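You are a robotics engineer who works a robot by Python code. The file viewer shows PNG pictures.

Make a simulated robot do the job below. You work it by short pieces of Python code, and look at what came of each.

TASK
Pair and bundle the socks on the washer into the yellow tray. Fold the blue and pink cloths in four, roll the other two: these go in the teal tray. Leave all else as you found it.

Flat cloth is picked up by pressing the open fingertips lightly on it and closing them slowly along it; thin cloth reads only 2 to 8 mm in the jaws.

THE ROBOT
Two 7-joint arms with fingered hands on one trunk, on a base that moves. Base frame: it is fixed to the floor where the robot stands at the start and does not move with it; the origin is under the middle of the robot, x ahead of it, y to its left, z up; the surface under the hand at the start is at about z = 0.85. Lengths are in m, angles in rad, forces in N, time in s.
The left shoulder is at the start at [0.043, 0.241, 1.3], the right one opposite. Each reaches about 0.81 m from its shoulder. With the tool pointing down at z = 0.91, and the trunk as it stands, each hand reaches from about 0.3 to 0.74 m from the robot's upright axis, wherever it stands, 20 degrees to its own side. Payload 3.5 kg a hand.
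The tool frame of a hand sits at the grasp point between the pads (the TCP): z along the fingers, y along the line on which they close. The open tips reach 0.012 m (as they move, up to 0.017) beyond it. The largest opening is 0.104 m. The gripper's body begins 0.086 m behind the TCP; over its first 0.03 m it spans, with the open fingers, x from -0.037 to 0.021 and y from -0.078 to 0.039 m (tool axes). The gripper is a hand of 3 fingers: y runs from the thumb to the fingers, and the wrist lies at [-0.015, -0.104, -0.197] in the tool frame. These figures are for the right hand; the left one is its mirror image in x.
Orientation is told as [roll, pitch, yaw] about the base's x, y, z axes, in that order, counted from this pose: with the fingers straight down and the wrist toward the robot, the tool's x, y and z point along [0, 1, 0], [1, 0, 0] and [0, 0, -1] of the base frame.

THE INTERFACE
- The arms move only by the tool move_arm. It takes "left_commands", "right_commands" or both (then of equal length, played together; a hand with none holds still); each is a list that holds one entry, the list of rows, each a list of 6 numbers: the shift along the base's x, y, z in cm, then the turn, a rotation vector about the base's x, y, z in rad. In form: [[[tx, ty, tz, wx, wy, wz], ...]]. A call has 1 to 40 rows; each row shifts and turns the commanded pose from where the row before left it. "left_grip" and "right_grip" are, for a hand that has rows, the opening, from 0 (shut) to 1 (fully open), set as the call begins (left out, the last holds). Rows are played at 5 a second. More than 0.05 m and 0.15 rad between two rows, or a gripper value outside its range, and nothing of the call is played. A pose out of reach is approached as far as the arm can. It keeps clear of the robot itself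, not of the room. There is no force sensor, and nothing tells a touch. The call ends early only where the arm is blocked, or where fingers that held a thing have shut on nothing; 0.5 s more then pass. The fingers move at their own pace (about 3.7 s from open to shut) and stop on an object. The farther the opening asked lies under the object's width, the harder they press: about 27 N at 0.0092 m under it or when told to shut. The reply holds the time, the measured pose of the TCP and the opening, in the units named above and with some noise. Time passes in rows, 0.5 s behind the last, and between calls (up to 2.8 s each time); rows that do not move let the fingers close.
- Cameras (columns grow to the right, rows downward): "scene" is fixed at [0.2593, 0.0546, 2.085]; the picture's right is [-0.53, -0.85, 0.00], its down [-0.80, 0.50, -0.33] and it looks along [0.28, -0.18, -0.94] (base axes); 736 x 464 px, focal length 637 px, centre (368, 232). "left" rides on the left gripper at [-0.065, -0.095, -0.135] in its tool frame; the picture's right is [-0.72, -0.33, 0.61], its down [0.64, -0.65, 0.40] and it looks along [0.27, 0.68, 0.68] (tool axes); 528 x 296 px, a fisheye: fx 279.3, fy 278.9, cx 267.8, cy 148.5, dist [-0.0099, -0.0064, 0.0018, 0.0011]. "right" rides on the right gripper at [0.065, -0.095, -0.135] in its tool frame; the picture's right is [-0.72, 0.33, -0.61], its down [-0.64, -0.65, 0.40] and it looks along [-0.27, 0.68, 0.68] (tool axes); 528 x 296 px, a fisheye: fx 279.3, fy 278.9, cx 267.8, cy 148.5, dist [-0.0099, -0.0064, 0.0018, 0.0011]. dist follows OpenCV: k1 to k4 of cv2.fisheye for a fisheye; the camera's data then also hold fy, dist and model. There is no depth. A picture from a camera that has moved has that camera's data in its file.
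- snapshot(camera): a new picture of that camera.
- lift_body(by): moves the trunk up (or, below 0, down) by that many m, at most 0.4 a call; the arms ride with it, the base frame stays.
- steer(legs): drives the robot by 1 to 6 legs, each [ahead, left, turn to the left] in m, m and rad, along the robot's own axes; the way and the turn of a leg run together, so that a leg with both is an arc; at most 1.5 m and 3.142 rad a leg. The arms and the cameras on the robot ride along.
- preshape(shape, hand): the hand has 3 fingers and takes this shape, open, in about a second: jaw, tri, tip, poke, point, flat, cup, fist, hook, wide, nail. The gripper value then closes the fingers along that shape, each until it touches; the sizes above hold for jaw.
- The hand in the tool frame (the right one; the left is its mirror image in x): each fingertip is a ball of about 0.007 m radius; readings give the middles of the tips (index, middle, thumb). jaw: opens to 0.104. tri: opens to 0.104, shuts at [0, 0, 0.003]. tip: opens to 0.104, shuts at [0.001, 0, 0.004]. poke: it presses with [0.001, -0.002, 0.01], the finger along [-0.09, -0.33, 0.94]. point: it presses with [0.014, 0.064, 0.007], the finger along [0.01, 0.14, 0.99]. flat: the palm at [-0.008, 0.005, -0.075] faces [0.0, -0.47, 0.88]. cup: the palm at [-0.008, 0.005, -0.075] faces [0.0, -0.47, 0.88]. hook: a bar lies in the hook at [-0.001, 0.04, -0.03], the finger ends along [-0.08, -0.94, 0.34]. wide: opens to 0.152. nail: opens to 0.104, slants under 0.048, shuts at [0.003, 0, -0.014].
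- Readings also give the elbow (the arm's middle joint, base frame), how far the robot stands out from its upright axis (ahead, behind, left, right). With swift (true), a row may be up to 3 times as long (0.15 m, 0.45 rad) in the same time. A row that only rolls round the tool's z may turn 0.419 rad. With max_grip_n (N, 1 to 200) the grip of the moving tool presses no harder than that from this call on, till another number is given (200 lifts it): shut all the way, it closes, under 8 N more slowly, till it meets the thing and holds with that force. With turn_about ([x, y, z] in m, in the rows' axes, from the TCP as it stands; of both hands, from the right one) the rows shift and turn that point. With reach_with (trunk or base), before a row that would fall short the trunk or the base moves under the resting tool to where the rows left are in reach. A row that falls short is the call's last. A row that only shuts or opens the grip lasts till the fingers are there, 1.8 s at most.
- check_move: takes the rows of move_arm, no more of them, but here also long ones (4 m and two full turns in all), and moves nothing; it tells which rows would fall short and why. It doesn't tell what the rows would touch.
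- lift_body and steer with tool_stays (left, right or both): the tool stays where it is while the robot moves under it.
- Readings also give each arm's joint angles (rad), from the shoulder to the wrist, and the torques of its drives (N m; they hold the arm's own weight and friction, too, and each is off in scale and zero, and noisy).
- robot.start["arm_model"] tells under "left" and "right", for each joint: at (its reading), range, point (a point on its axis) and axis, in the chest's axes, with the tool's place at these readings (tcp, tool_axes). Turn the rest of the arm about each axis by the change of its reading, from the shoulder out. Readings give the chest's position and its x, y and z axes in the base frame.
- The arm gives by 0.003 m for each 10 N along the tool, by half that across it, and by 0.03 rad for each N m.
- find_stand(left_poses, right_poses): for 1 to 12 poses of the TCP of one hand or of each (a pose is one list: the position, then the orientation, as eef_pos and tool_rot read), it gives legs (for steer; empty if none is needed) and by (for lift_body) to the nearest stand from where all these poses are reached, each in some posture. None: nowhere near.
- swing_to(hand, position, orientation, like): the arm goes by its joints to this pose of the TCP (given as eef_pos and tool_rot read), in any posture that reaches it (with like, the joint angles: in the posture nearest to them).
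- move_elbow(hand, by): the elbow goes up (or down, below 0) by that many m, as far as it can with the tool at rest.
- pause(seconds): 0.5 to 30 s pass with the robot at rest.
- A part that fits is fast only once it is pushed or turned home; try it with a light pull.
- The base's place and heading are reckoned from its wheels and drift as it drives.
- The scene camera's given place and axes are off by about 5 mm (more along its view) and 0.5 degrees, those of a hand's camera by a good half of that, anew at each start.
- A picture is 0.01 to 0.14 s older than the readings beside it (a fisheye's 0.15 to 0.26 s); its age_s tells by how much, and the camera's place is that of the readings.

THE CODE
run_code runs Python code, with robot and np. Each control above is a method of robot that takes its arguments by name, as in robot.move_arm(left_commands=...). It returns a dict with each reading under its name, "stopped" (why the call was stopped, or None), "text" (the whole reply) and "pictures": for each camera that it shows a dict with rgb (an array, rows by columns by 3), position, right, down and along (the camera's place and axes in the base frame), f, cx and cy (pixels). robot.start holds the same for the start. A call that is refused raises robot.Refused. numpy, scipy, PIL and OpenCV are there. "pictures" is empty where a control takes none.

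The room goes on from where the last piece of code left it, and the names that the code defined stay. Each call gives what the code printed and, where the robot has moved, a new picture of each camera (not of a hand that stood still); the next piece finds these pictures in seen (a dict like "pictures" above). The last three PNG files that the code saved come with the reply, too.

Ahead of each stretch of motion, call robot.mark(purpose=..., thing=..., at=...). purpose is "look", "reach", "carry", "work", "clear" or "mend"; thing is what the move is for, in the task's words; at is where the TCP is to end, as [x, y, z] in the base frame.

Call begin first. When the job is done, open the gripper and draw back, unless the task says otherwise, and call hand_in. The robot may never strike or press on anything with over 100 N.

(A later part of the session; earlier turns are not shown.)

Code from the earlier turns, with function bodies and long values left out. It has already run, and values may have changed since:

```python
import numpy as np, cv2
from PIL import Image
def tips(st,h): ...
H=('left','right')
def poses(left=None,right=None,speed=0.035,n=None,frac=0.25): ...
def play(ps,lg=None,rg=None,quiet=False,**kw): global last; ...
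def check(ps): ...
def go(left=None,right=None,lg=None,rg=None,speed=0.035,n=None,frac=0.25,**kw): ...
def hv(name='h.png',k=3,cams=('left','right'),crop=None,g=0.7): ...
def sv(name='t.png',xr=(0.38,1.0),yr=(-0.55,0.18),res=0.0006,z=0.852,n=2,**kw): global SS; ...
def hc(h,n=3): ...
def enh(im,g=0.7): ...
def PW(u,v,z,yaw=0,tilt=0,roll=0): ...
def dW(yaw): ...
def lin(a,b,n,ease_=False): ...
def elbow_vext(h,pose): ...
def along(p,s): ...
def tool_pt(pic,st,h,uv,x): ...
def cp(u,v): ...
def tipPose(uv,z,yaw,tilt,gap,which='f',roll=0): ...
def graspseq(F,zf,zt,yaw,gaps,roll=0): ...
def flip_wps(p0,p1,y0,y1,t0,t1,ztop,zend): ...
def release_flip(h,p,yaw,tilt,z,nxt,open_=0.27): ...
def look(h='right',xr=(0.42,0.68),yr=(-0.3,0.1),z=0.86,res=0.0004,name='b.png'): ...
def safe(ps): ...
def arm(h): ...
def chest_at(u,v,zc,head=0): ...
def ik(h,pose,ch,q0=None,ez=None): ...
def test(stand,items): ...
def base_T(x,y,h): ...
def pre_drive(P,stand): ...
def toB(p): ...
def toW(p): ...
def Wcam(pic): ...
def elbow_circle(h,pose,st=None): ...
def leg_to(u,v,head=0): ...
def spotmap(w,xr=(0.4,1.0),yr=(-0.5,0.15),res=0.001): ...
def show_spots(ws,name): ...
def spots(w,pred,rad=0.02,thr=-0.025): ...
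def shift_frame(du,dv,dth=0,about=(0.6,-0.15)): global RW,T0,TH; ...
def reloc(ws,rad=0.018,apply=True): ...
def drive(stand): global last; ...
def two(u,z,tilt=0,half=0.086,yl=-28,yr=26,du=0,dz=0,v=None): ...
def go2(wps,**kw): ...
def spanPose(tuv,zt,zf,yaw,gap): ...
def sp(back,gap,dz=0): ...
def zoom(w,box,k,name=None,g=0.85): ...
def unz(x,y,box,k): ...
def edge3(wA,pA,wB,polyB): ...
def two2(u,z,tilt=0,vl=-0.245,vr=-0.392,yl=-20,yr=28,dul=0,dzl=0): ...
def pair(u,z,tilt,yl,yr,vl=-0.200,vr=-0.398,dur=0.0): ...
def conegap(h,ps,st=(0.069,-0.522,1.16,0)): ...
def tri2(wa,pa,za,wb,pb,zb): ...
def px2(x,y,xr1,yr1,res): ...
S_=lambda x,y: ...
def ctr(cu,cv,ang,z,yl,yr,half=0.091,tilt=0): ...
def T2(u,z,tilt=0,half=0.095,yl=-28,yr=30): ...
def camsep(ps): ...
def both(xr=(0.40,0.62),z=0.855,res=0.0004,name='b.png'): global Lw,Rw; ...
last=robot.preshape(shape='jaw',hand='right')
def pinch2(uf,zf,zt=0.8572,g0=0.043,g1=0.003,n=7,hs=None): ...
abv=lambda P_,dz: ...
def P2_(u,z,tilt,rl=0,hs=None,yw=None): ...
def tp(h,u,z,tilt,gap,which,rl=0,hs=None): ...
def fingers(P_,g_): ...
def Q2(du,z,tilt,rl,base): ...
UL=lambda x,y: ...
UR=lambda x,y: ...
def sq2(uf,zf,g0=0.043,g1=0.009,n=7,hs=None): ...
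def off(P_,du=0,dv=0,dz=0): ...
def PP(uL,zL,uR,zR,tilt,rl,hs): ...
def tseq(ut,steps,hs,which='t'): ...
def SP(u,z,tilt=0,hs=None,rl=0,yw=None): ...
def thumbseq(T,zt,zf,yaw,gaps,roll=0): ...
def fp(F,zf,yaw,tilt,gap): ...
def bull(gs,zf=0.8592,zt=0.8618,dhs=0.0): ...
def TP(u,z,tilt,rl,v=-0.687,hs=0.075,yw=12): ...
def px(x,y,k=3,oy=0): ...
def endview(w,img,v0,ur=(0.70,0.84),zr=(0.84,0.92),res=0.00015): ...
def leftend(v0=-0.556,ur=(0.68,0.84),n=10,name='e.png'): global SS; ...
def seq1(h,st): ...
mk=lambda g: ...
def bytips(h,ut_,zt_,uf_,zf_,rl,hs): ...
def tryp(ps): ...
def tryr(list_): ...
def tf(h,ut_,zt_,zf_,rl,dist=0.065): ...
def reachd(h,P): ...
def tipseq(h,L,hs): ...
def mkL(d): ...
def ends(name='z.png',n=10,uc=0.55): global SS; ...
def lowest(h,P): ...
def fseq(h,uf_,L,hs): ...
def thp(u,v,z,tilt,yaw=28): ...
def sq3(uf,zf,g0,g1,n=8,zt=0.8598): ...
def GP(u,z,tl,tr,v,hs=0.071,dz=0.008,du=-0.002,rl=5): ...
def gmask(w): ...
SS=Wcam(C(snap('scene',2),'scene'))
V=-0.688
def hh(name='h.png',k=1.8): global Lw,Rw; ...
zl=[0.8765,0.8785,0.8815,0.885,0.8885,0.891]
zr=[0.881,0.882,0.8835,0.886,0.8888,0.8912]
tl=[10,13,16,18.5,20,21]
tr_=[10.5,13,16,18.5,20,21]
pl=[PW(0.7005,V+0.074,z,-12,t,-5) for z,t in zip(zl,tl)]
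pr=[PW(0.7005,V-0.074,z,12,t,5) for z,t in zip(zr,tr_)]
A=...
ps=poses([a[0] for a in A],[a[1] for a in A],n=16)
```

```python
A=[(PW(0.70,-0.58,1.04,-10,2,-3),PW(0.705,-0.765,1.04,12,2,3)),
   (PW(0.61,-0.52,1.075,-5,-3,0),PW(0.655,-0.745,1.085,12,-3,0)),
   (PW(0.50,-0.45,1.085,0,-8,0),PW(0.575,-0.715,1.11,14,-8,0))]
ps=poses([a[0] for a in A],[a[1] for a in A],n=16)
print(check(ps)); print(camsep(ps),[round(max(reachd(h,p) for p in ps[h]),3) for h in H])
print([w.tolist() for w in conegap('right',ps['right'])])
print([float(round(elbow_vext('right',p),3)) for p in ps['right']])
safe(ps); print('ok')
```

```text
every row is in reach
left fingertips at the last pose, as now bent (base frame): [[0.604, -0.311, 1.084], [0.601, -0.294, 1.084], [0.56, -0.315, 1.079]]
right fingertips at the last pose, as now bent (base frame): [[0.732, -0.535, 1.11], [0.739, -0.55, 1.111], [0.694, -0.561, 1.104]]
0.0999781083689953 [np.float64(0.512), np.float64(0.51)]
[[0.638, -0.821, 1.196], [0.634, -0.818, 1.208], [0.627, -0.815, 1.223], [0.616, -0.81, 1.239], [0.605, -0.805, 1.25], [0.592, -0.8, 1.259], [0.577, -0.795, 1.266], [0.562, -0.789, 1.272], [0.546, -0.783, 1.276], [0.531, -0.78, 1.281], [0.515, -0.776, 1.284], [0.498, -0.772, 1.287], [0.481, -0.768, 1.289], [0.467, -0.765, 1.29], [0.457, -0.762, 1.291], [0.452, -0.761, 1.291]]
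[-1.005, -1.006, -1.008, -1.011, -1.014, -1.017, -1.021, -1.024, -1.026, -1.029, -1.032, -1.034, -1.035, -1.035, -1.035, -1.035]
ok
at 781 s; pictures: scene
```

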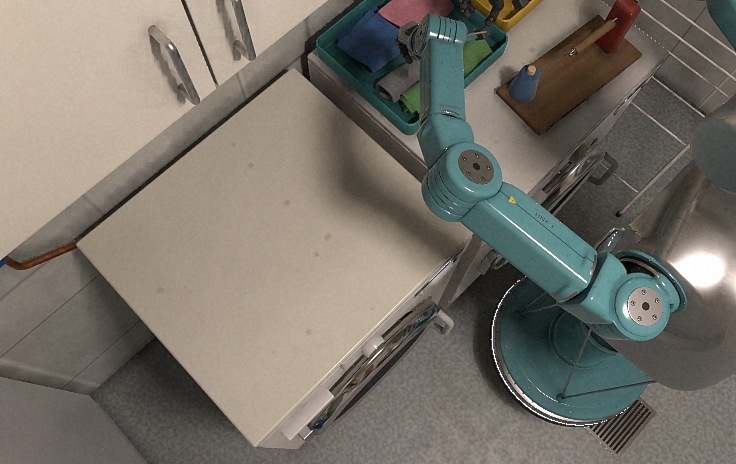

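```python
robot.mark(purpose='clear',thing='teal tray with the cloths',at=list(A[-1][0][0]))
play(ps,1.0,1.0)
hh()
sv('t.png',xr=(0.62,0.98),yr=(-0.90,-0.48),z=0.87,res=0.0004,n=8,grid=0.02)
Image.fromarray(cv2.resize(SS['rgb'],None,fx=2,fy=2,interpolation=cv2.INTER_CUBIC)).save('s.png')
```

```text
t 784.6 stopped None
  l [ 0.5816 -0.3101  1.0856] W [ 0.5003 -0.4504] err mm [ 0.4 -0.3  0.6] rot [-0.002  0.001 -0.   ] gap 0.0979 tipz [1.0903 1.0898 1.077 ] tq [7.86, -2.43, 5.14, -2.57, -0.72, 0.07, 0.03]
  r [ 0.7145 -0.5509  1.1107] W [ 0.5751 -0.7151] err mm [ 0.1 -0.   0.7] rot [-0.002 -0.001 -0.   ] gap 0.1036 tipz [1.1155 1.1146 1.1021] tq [11.05, -0.49, 5.9, -2.82, -0.53, 0.06, 0.06]
  rows 16 wall 3 s
at 785 s; pictures: scene, right, left, h.png, t.png, s.png
```

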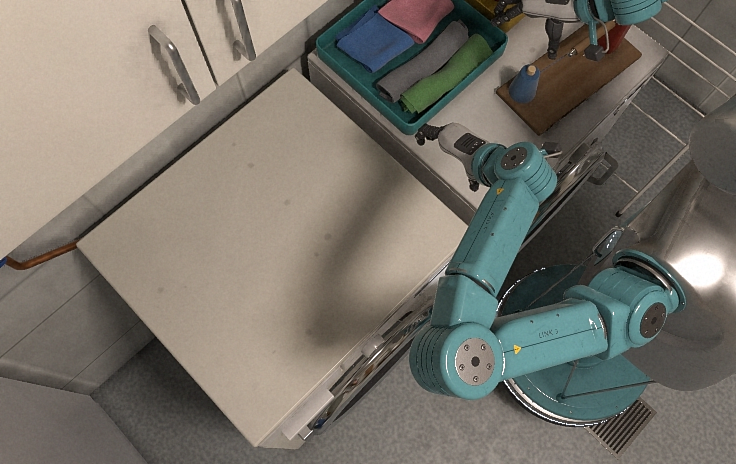

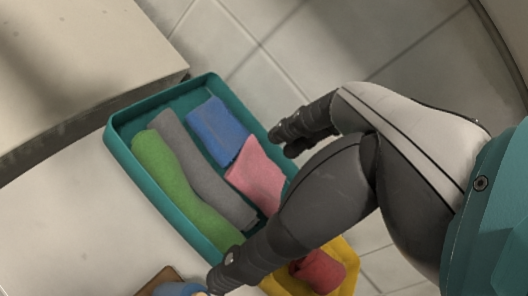

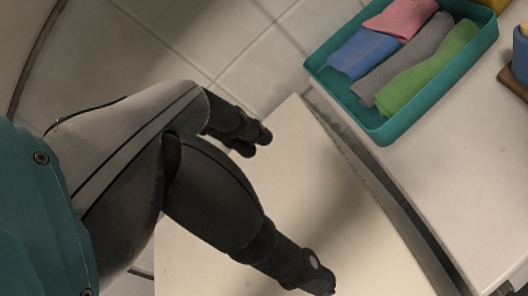

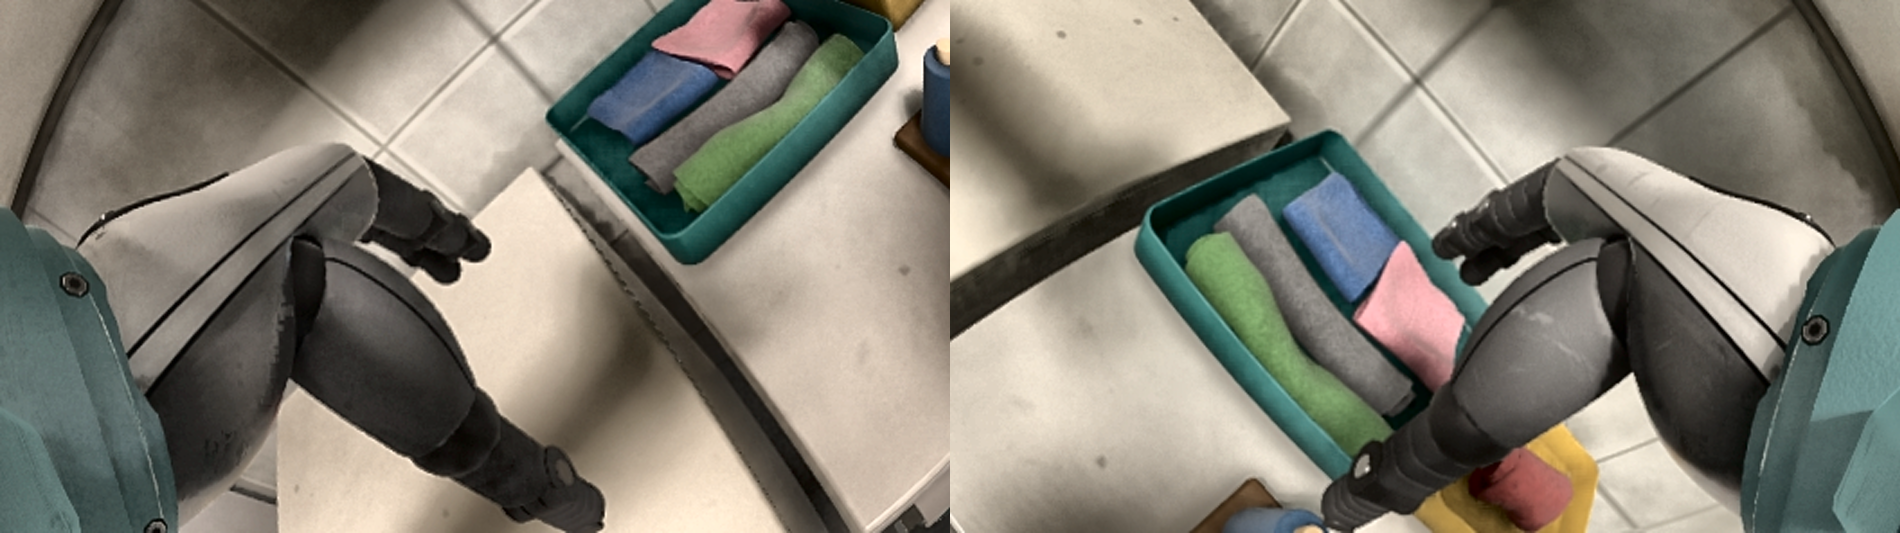

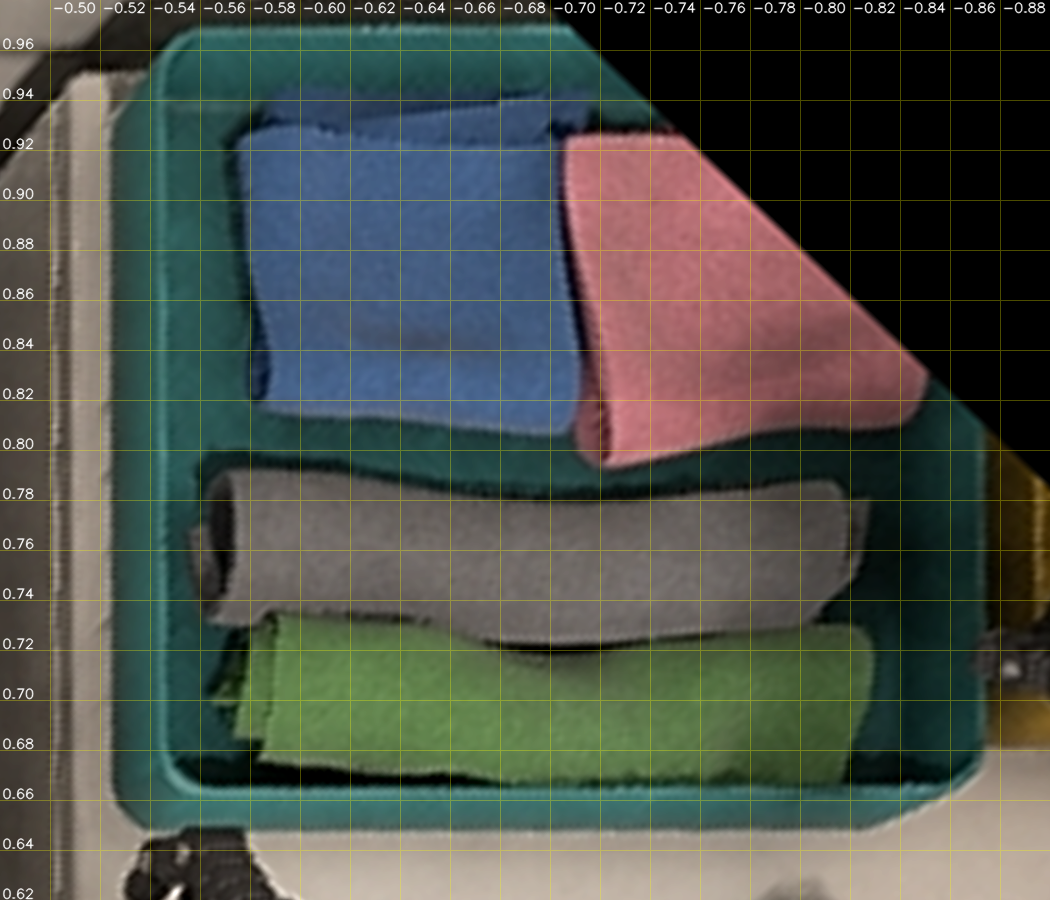

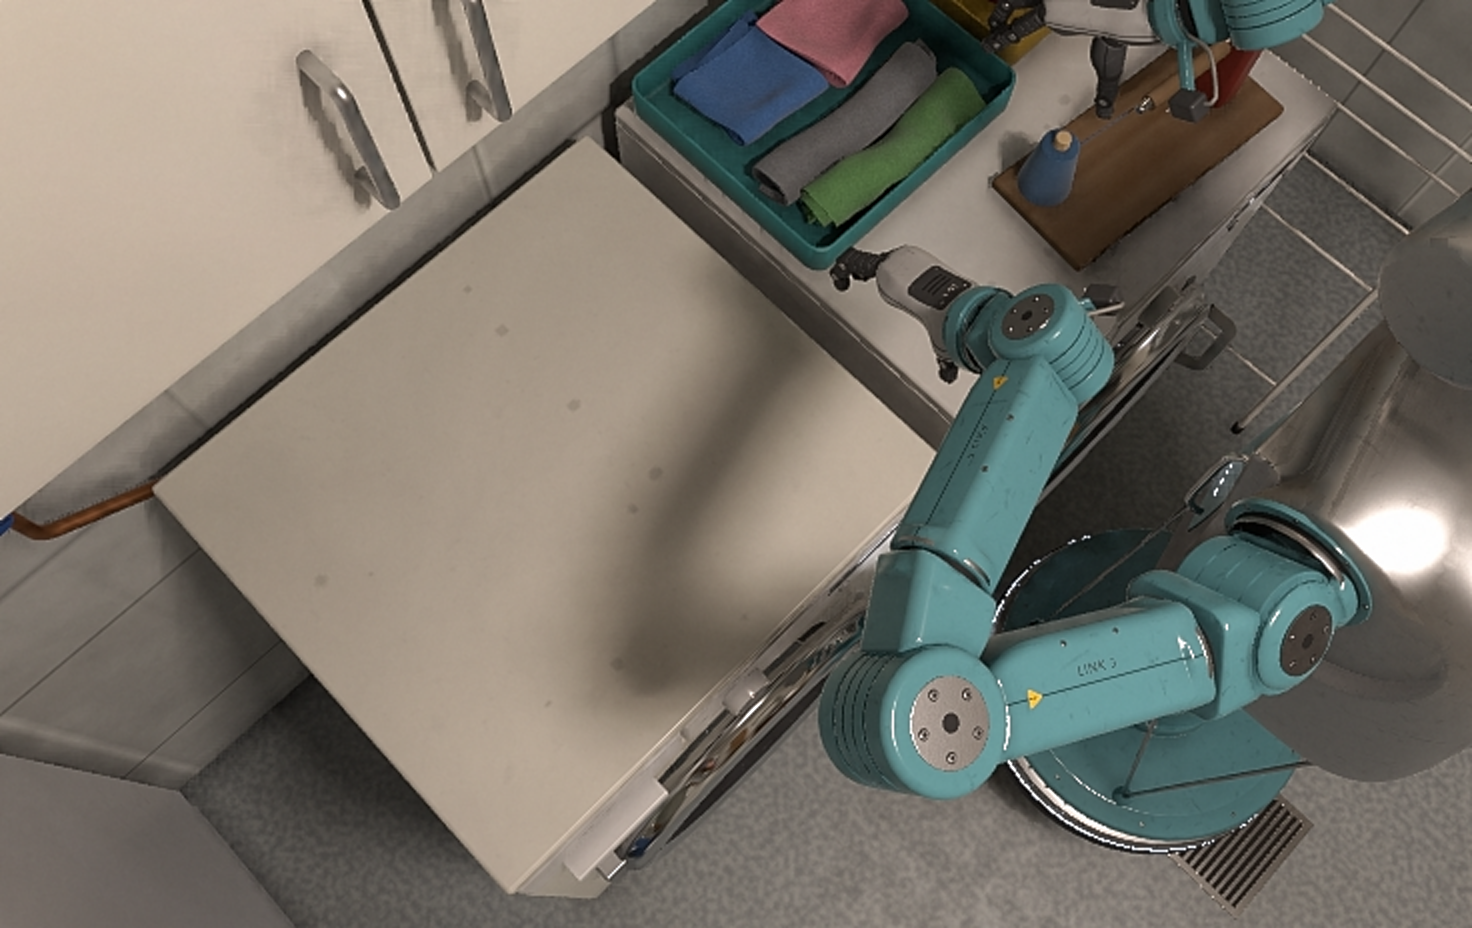

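```python
leftend(-0.558,(0.65,0.82),n=12)
s0=robot.start['pictures']['scene']['rgb']; s1=SS['rgb']
Image.fromarray(np.hstack([cv2.resize(np.asarray(s0,np.uint8),None,fx=1.3,fy=1.3,interpolation=cv2.INTER_CUBIC),cv2.resize(np.asarray(s1,np.uint8),None,fx=1.3,fy=1.3,interpolation=cv2.INTER_CUBIC)])).save('cmp.png')
Lw=hc('left',8); Rw=hc('right',8)
a=cv2.resize(enh(Lw['rgb'])[0:150,300:500],None,fx=4.5,fy=4.5,interpolation=cv2.INTER_CUBIC)
b=cv2.resize(enh(Rw['rgb'])[146:296,190:390],None,fx=4.5,fy=4.5,interpolation=cv2.INTER_CUBIC)
Image.fromarray(np.hstack([a,b])).save('h.png')
```

```text
at 789 s; pictures: e.png, cmp.png, h.png
```

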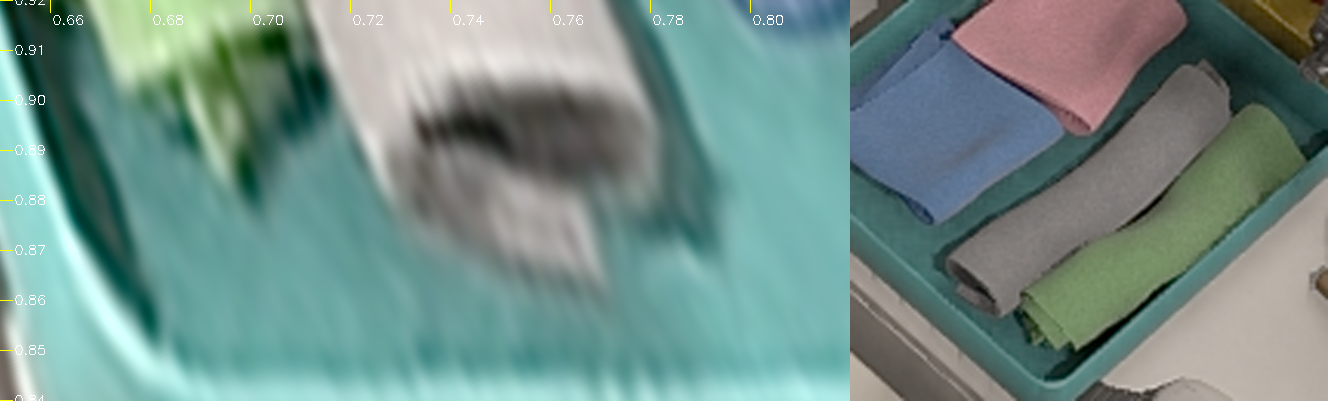

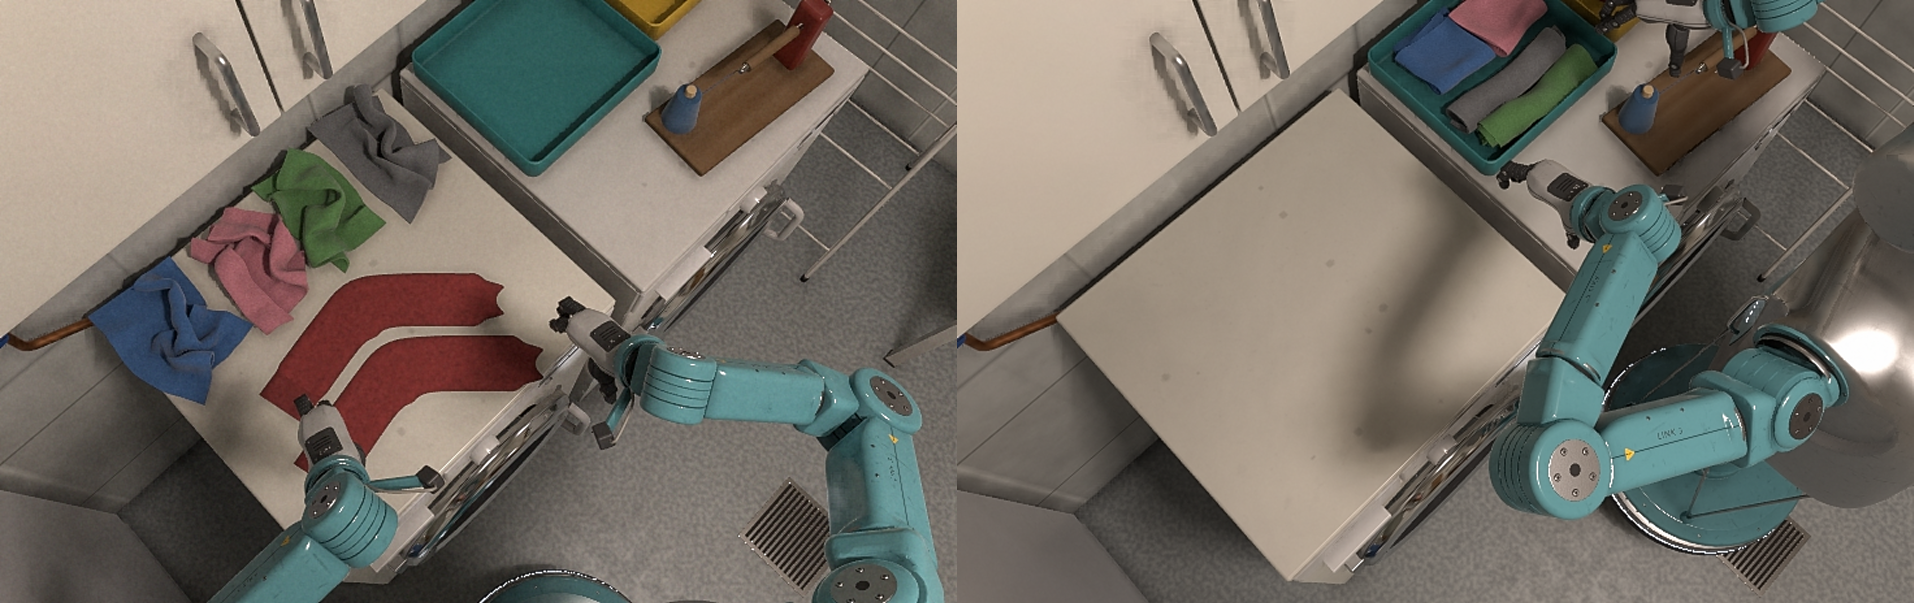

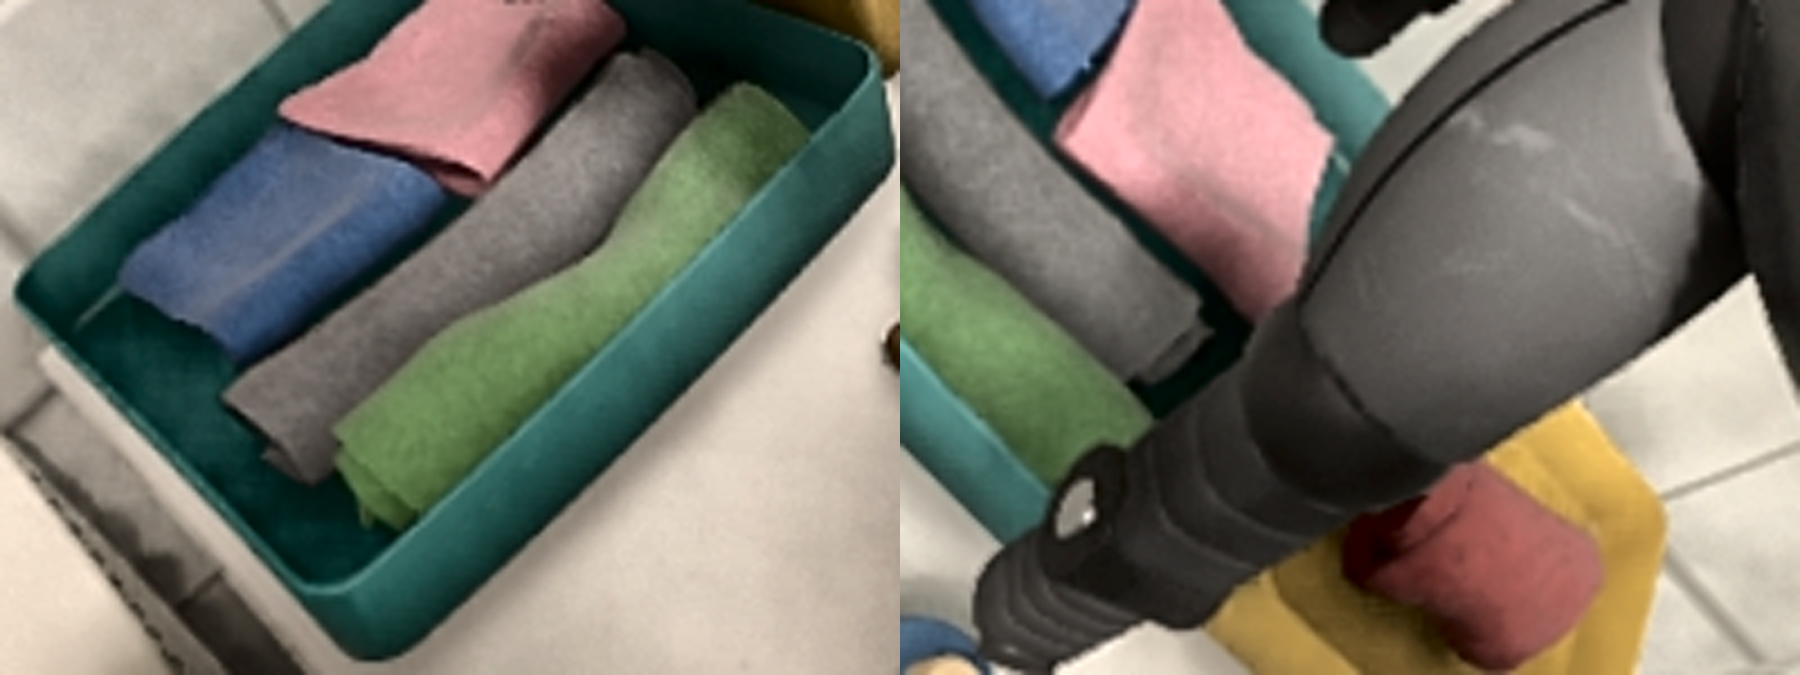

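Request:
hand_in()

```text
Handed in.
```

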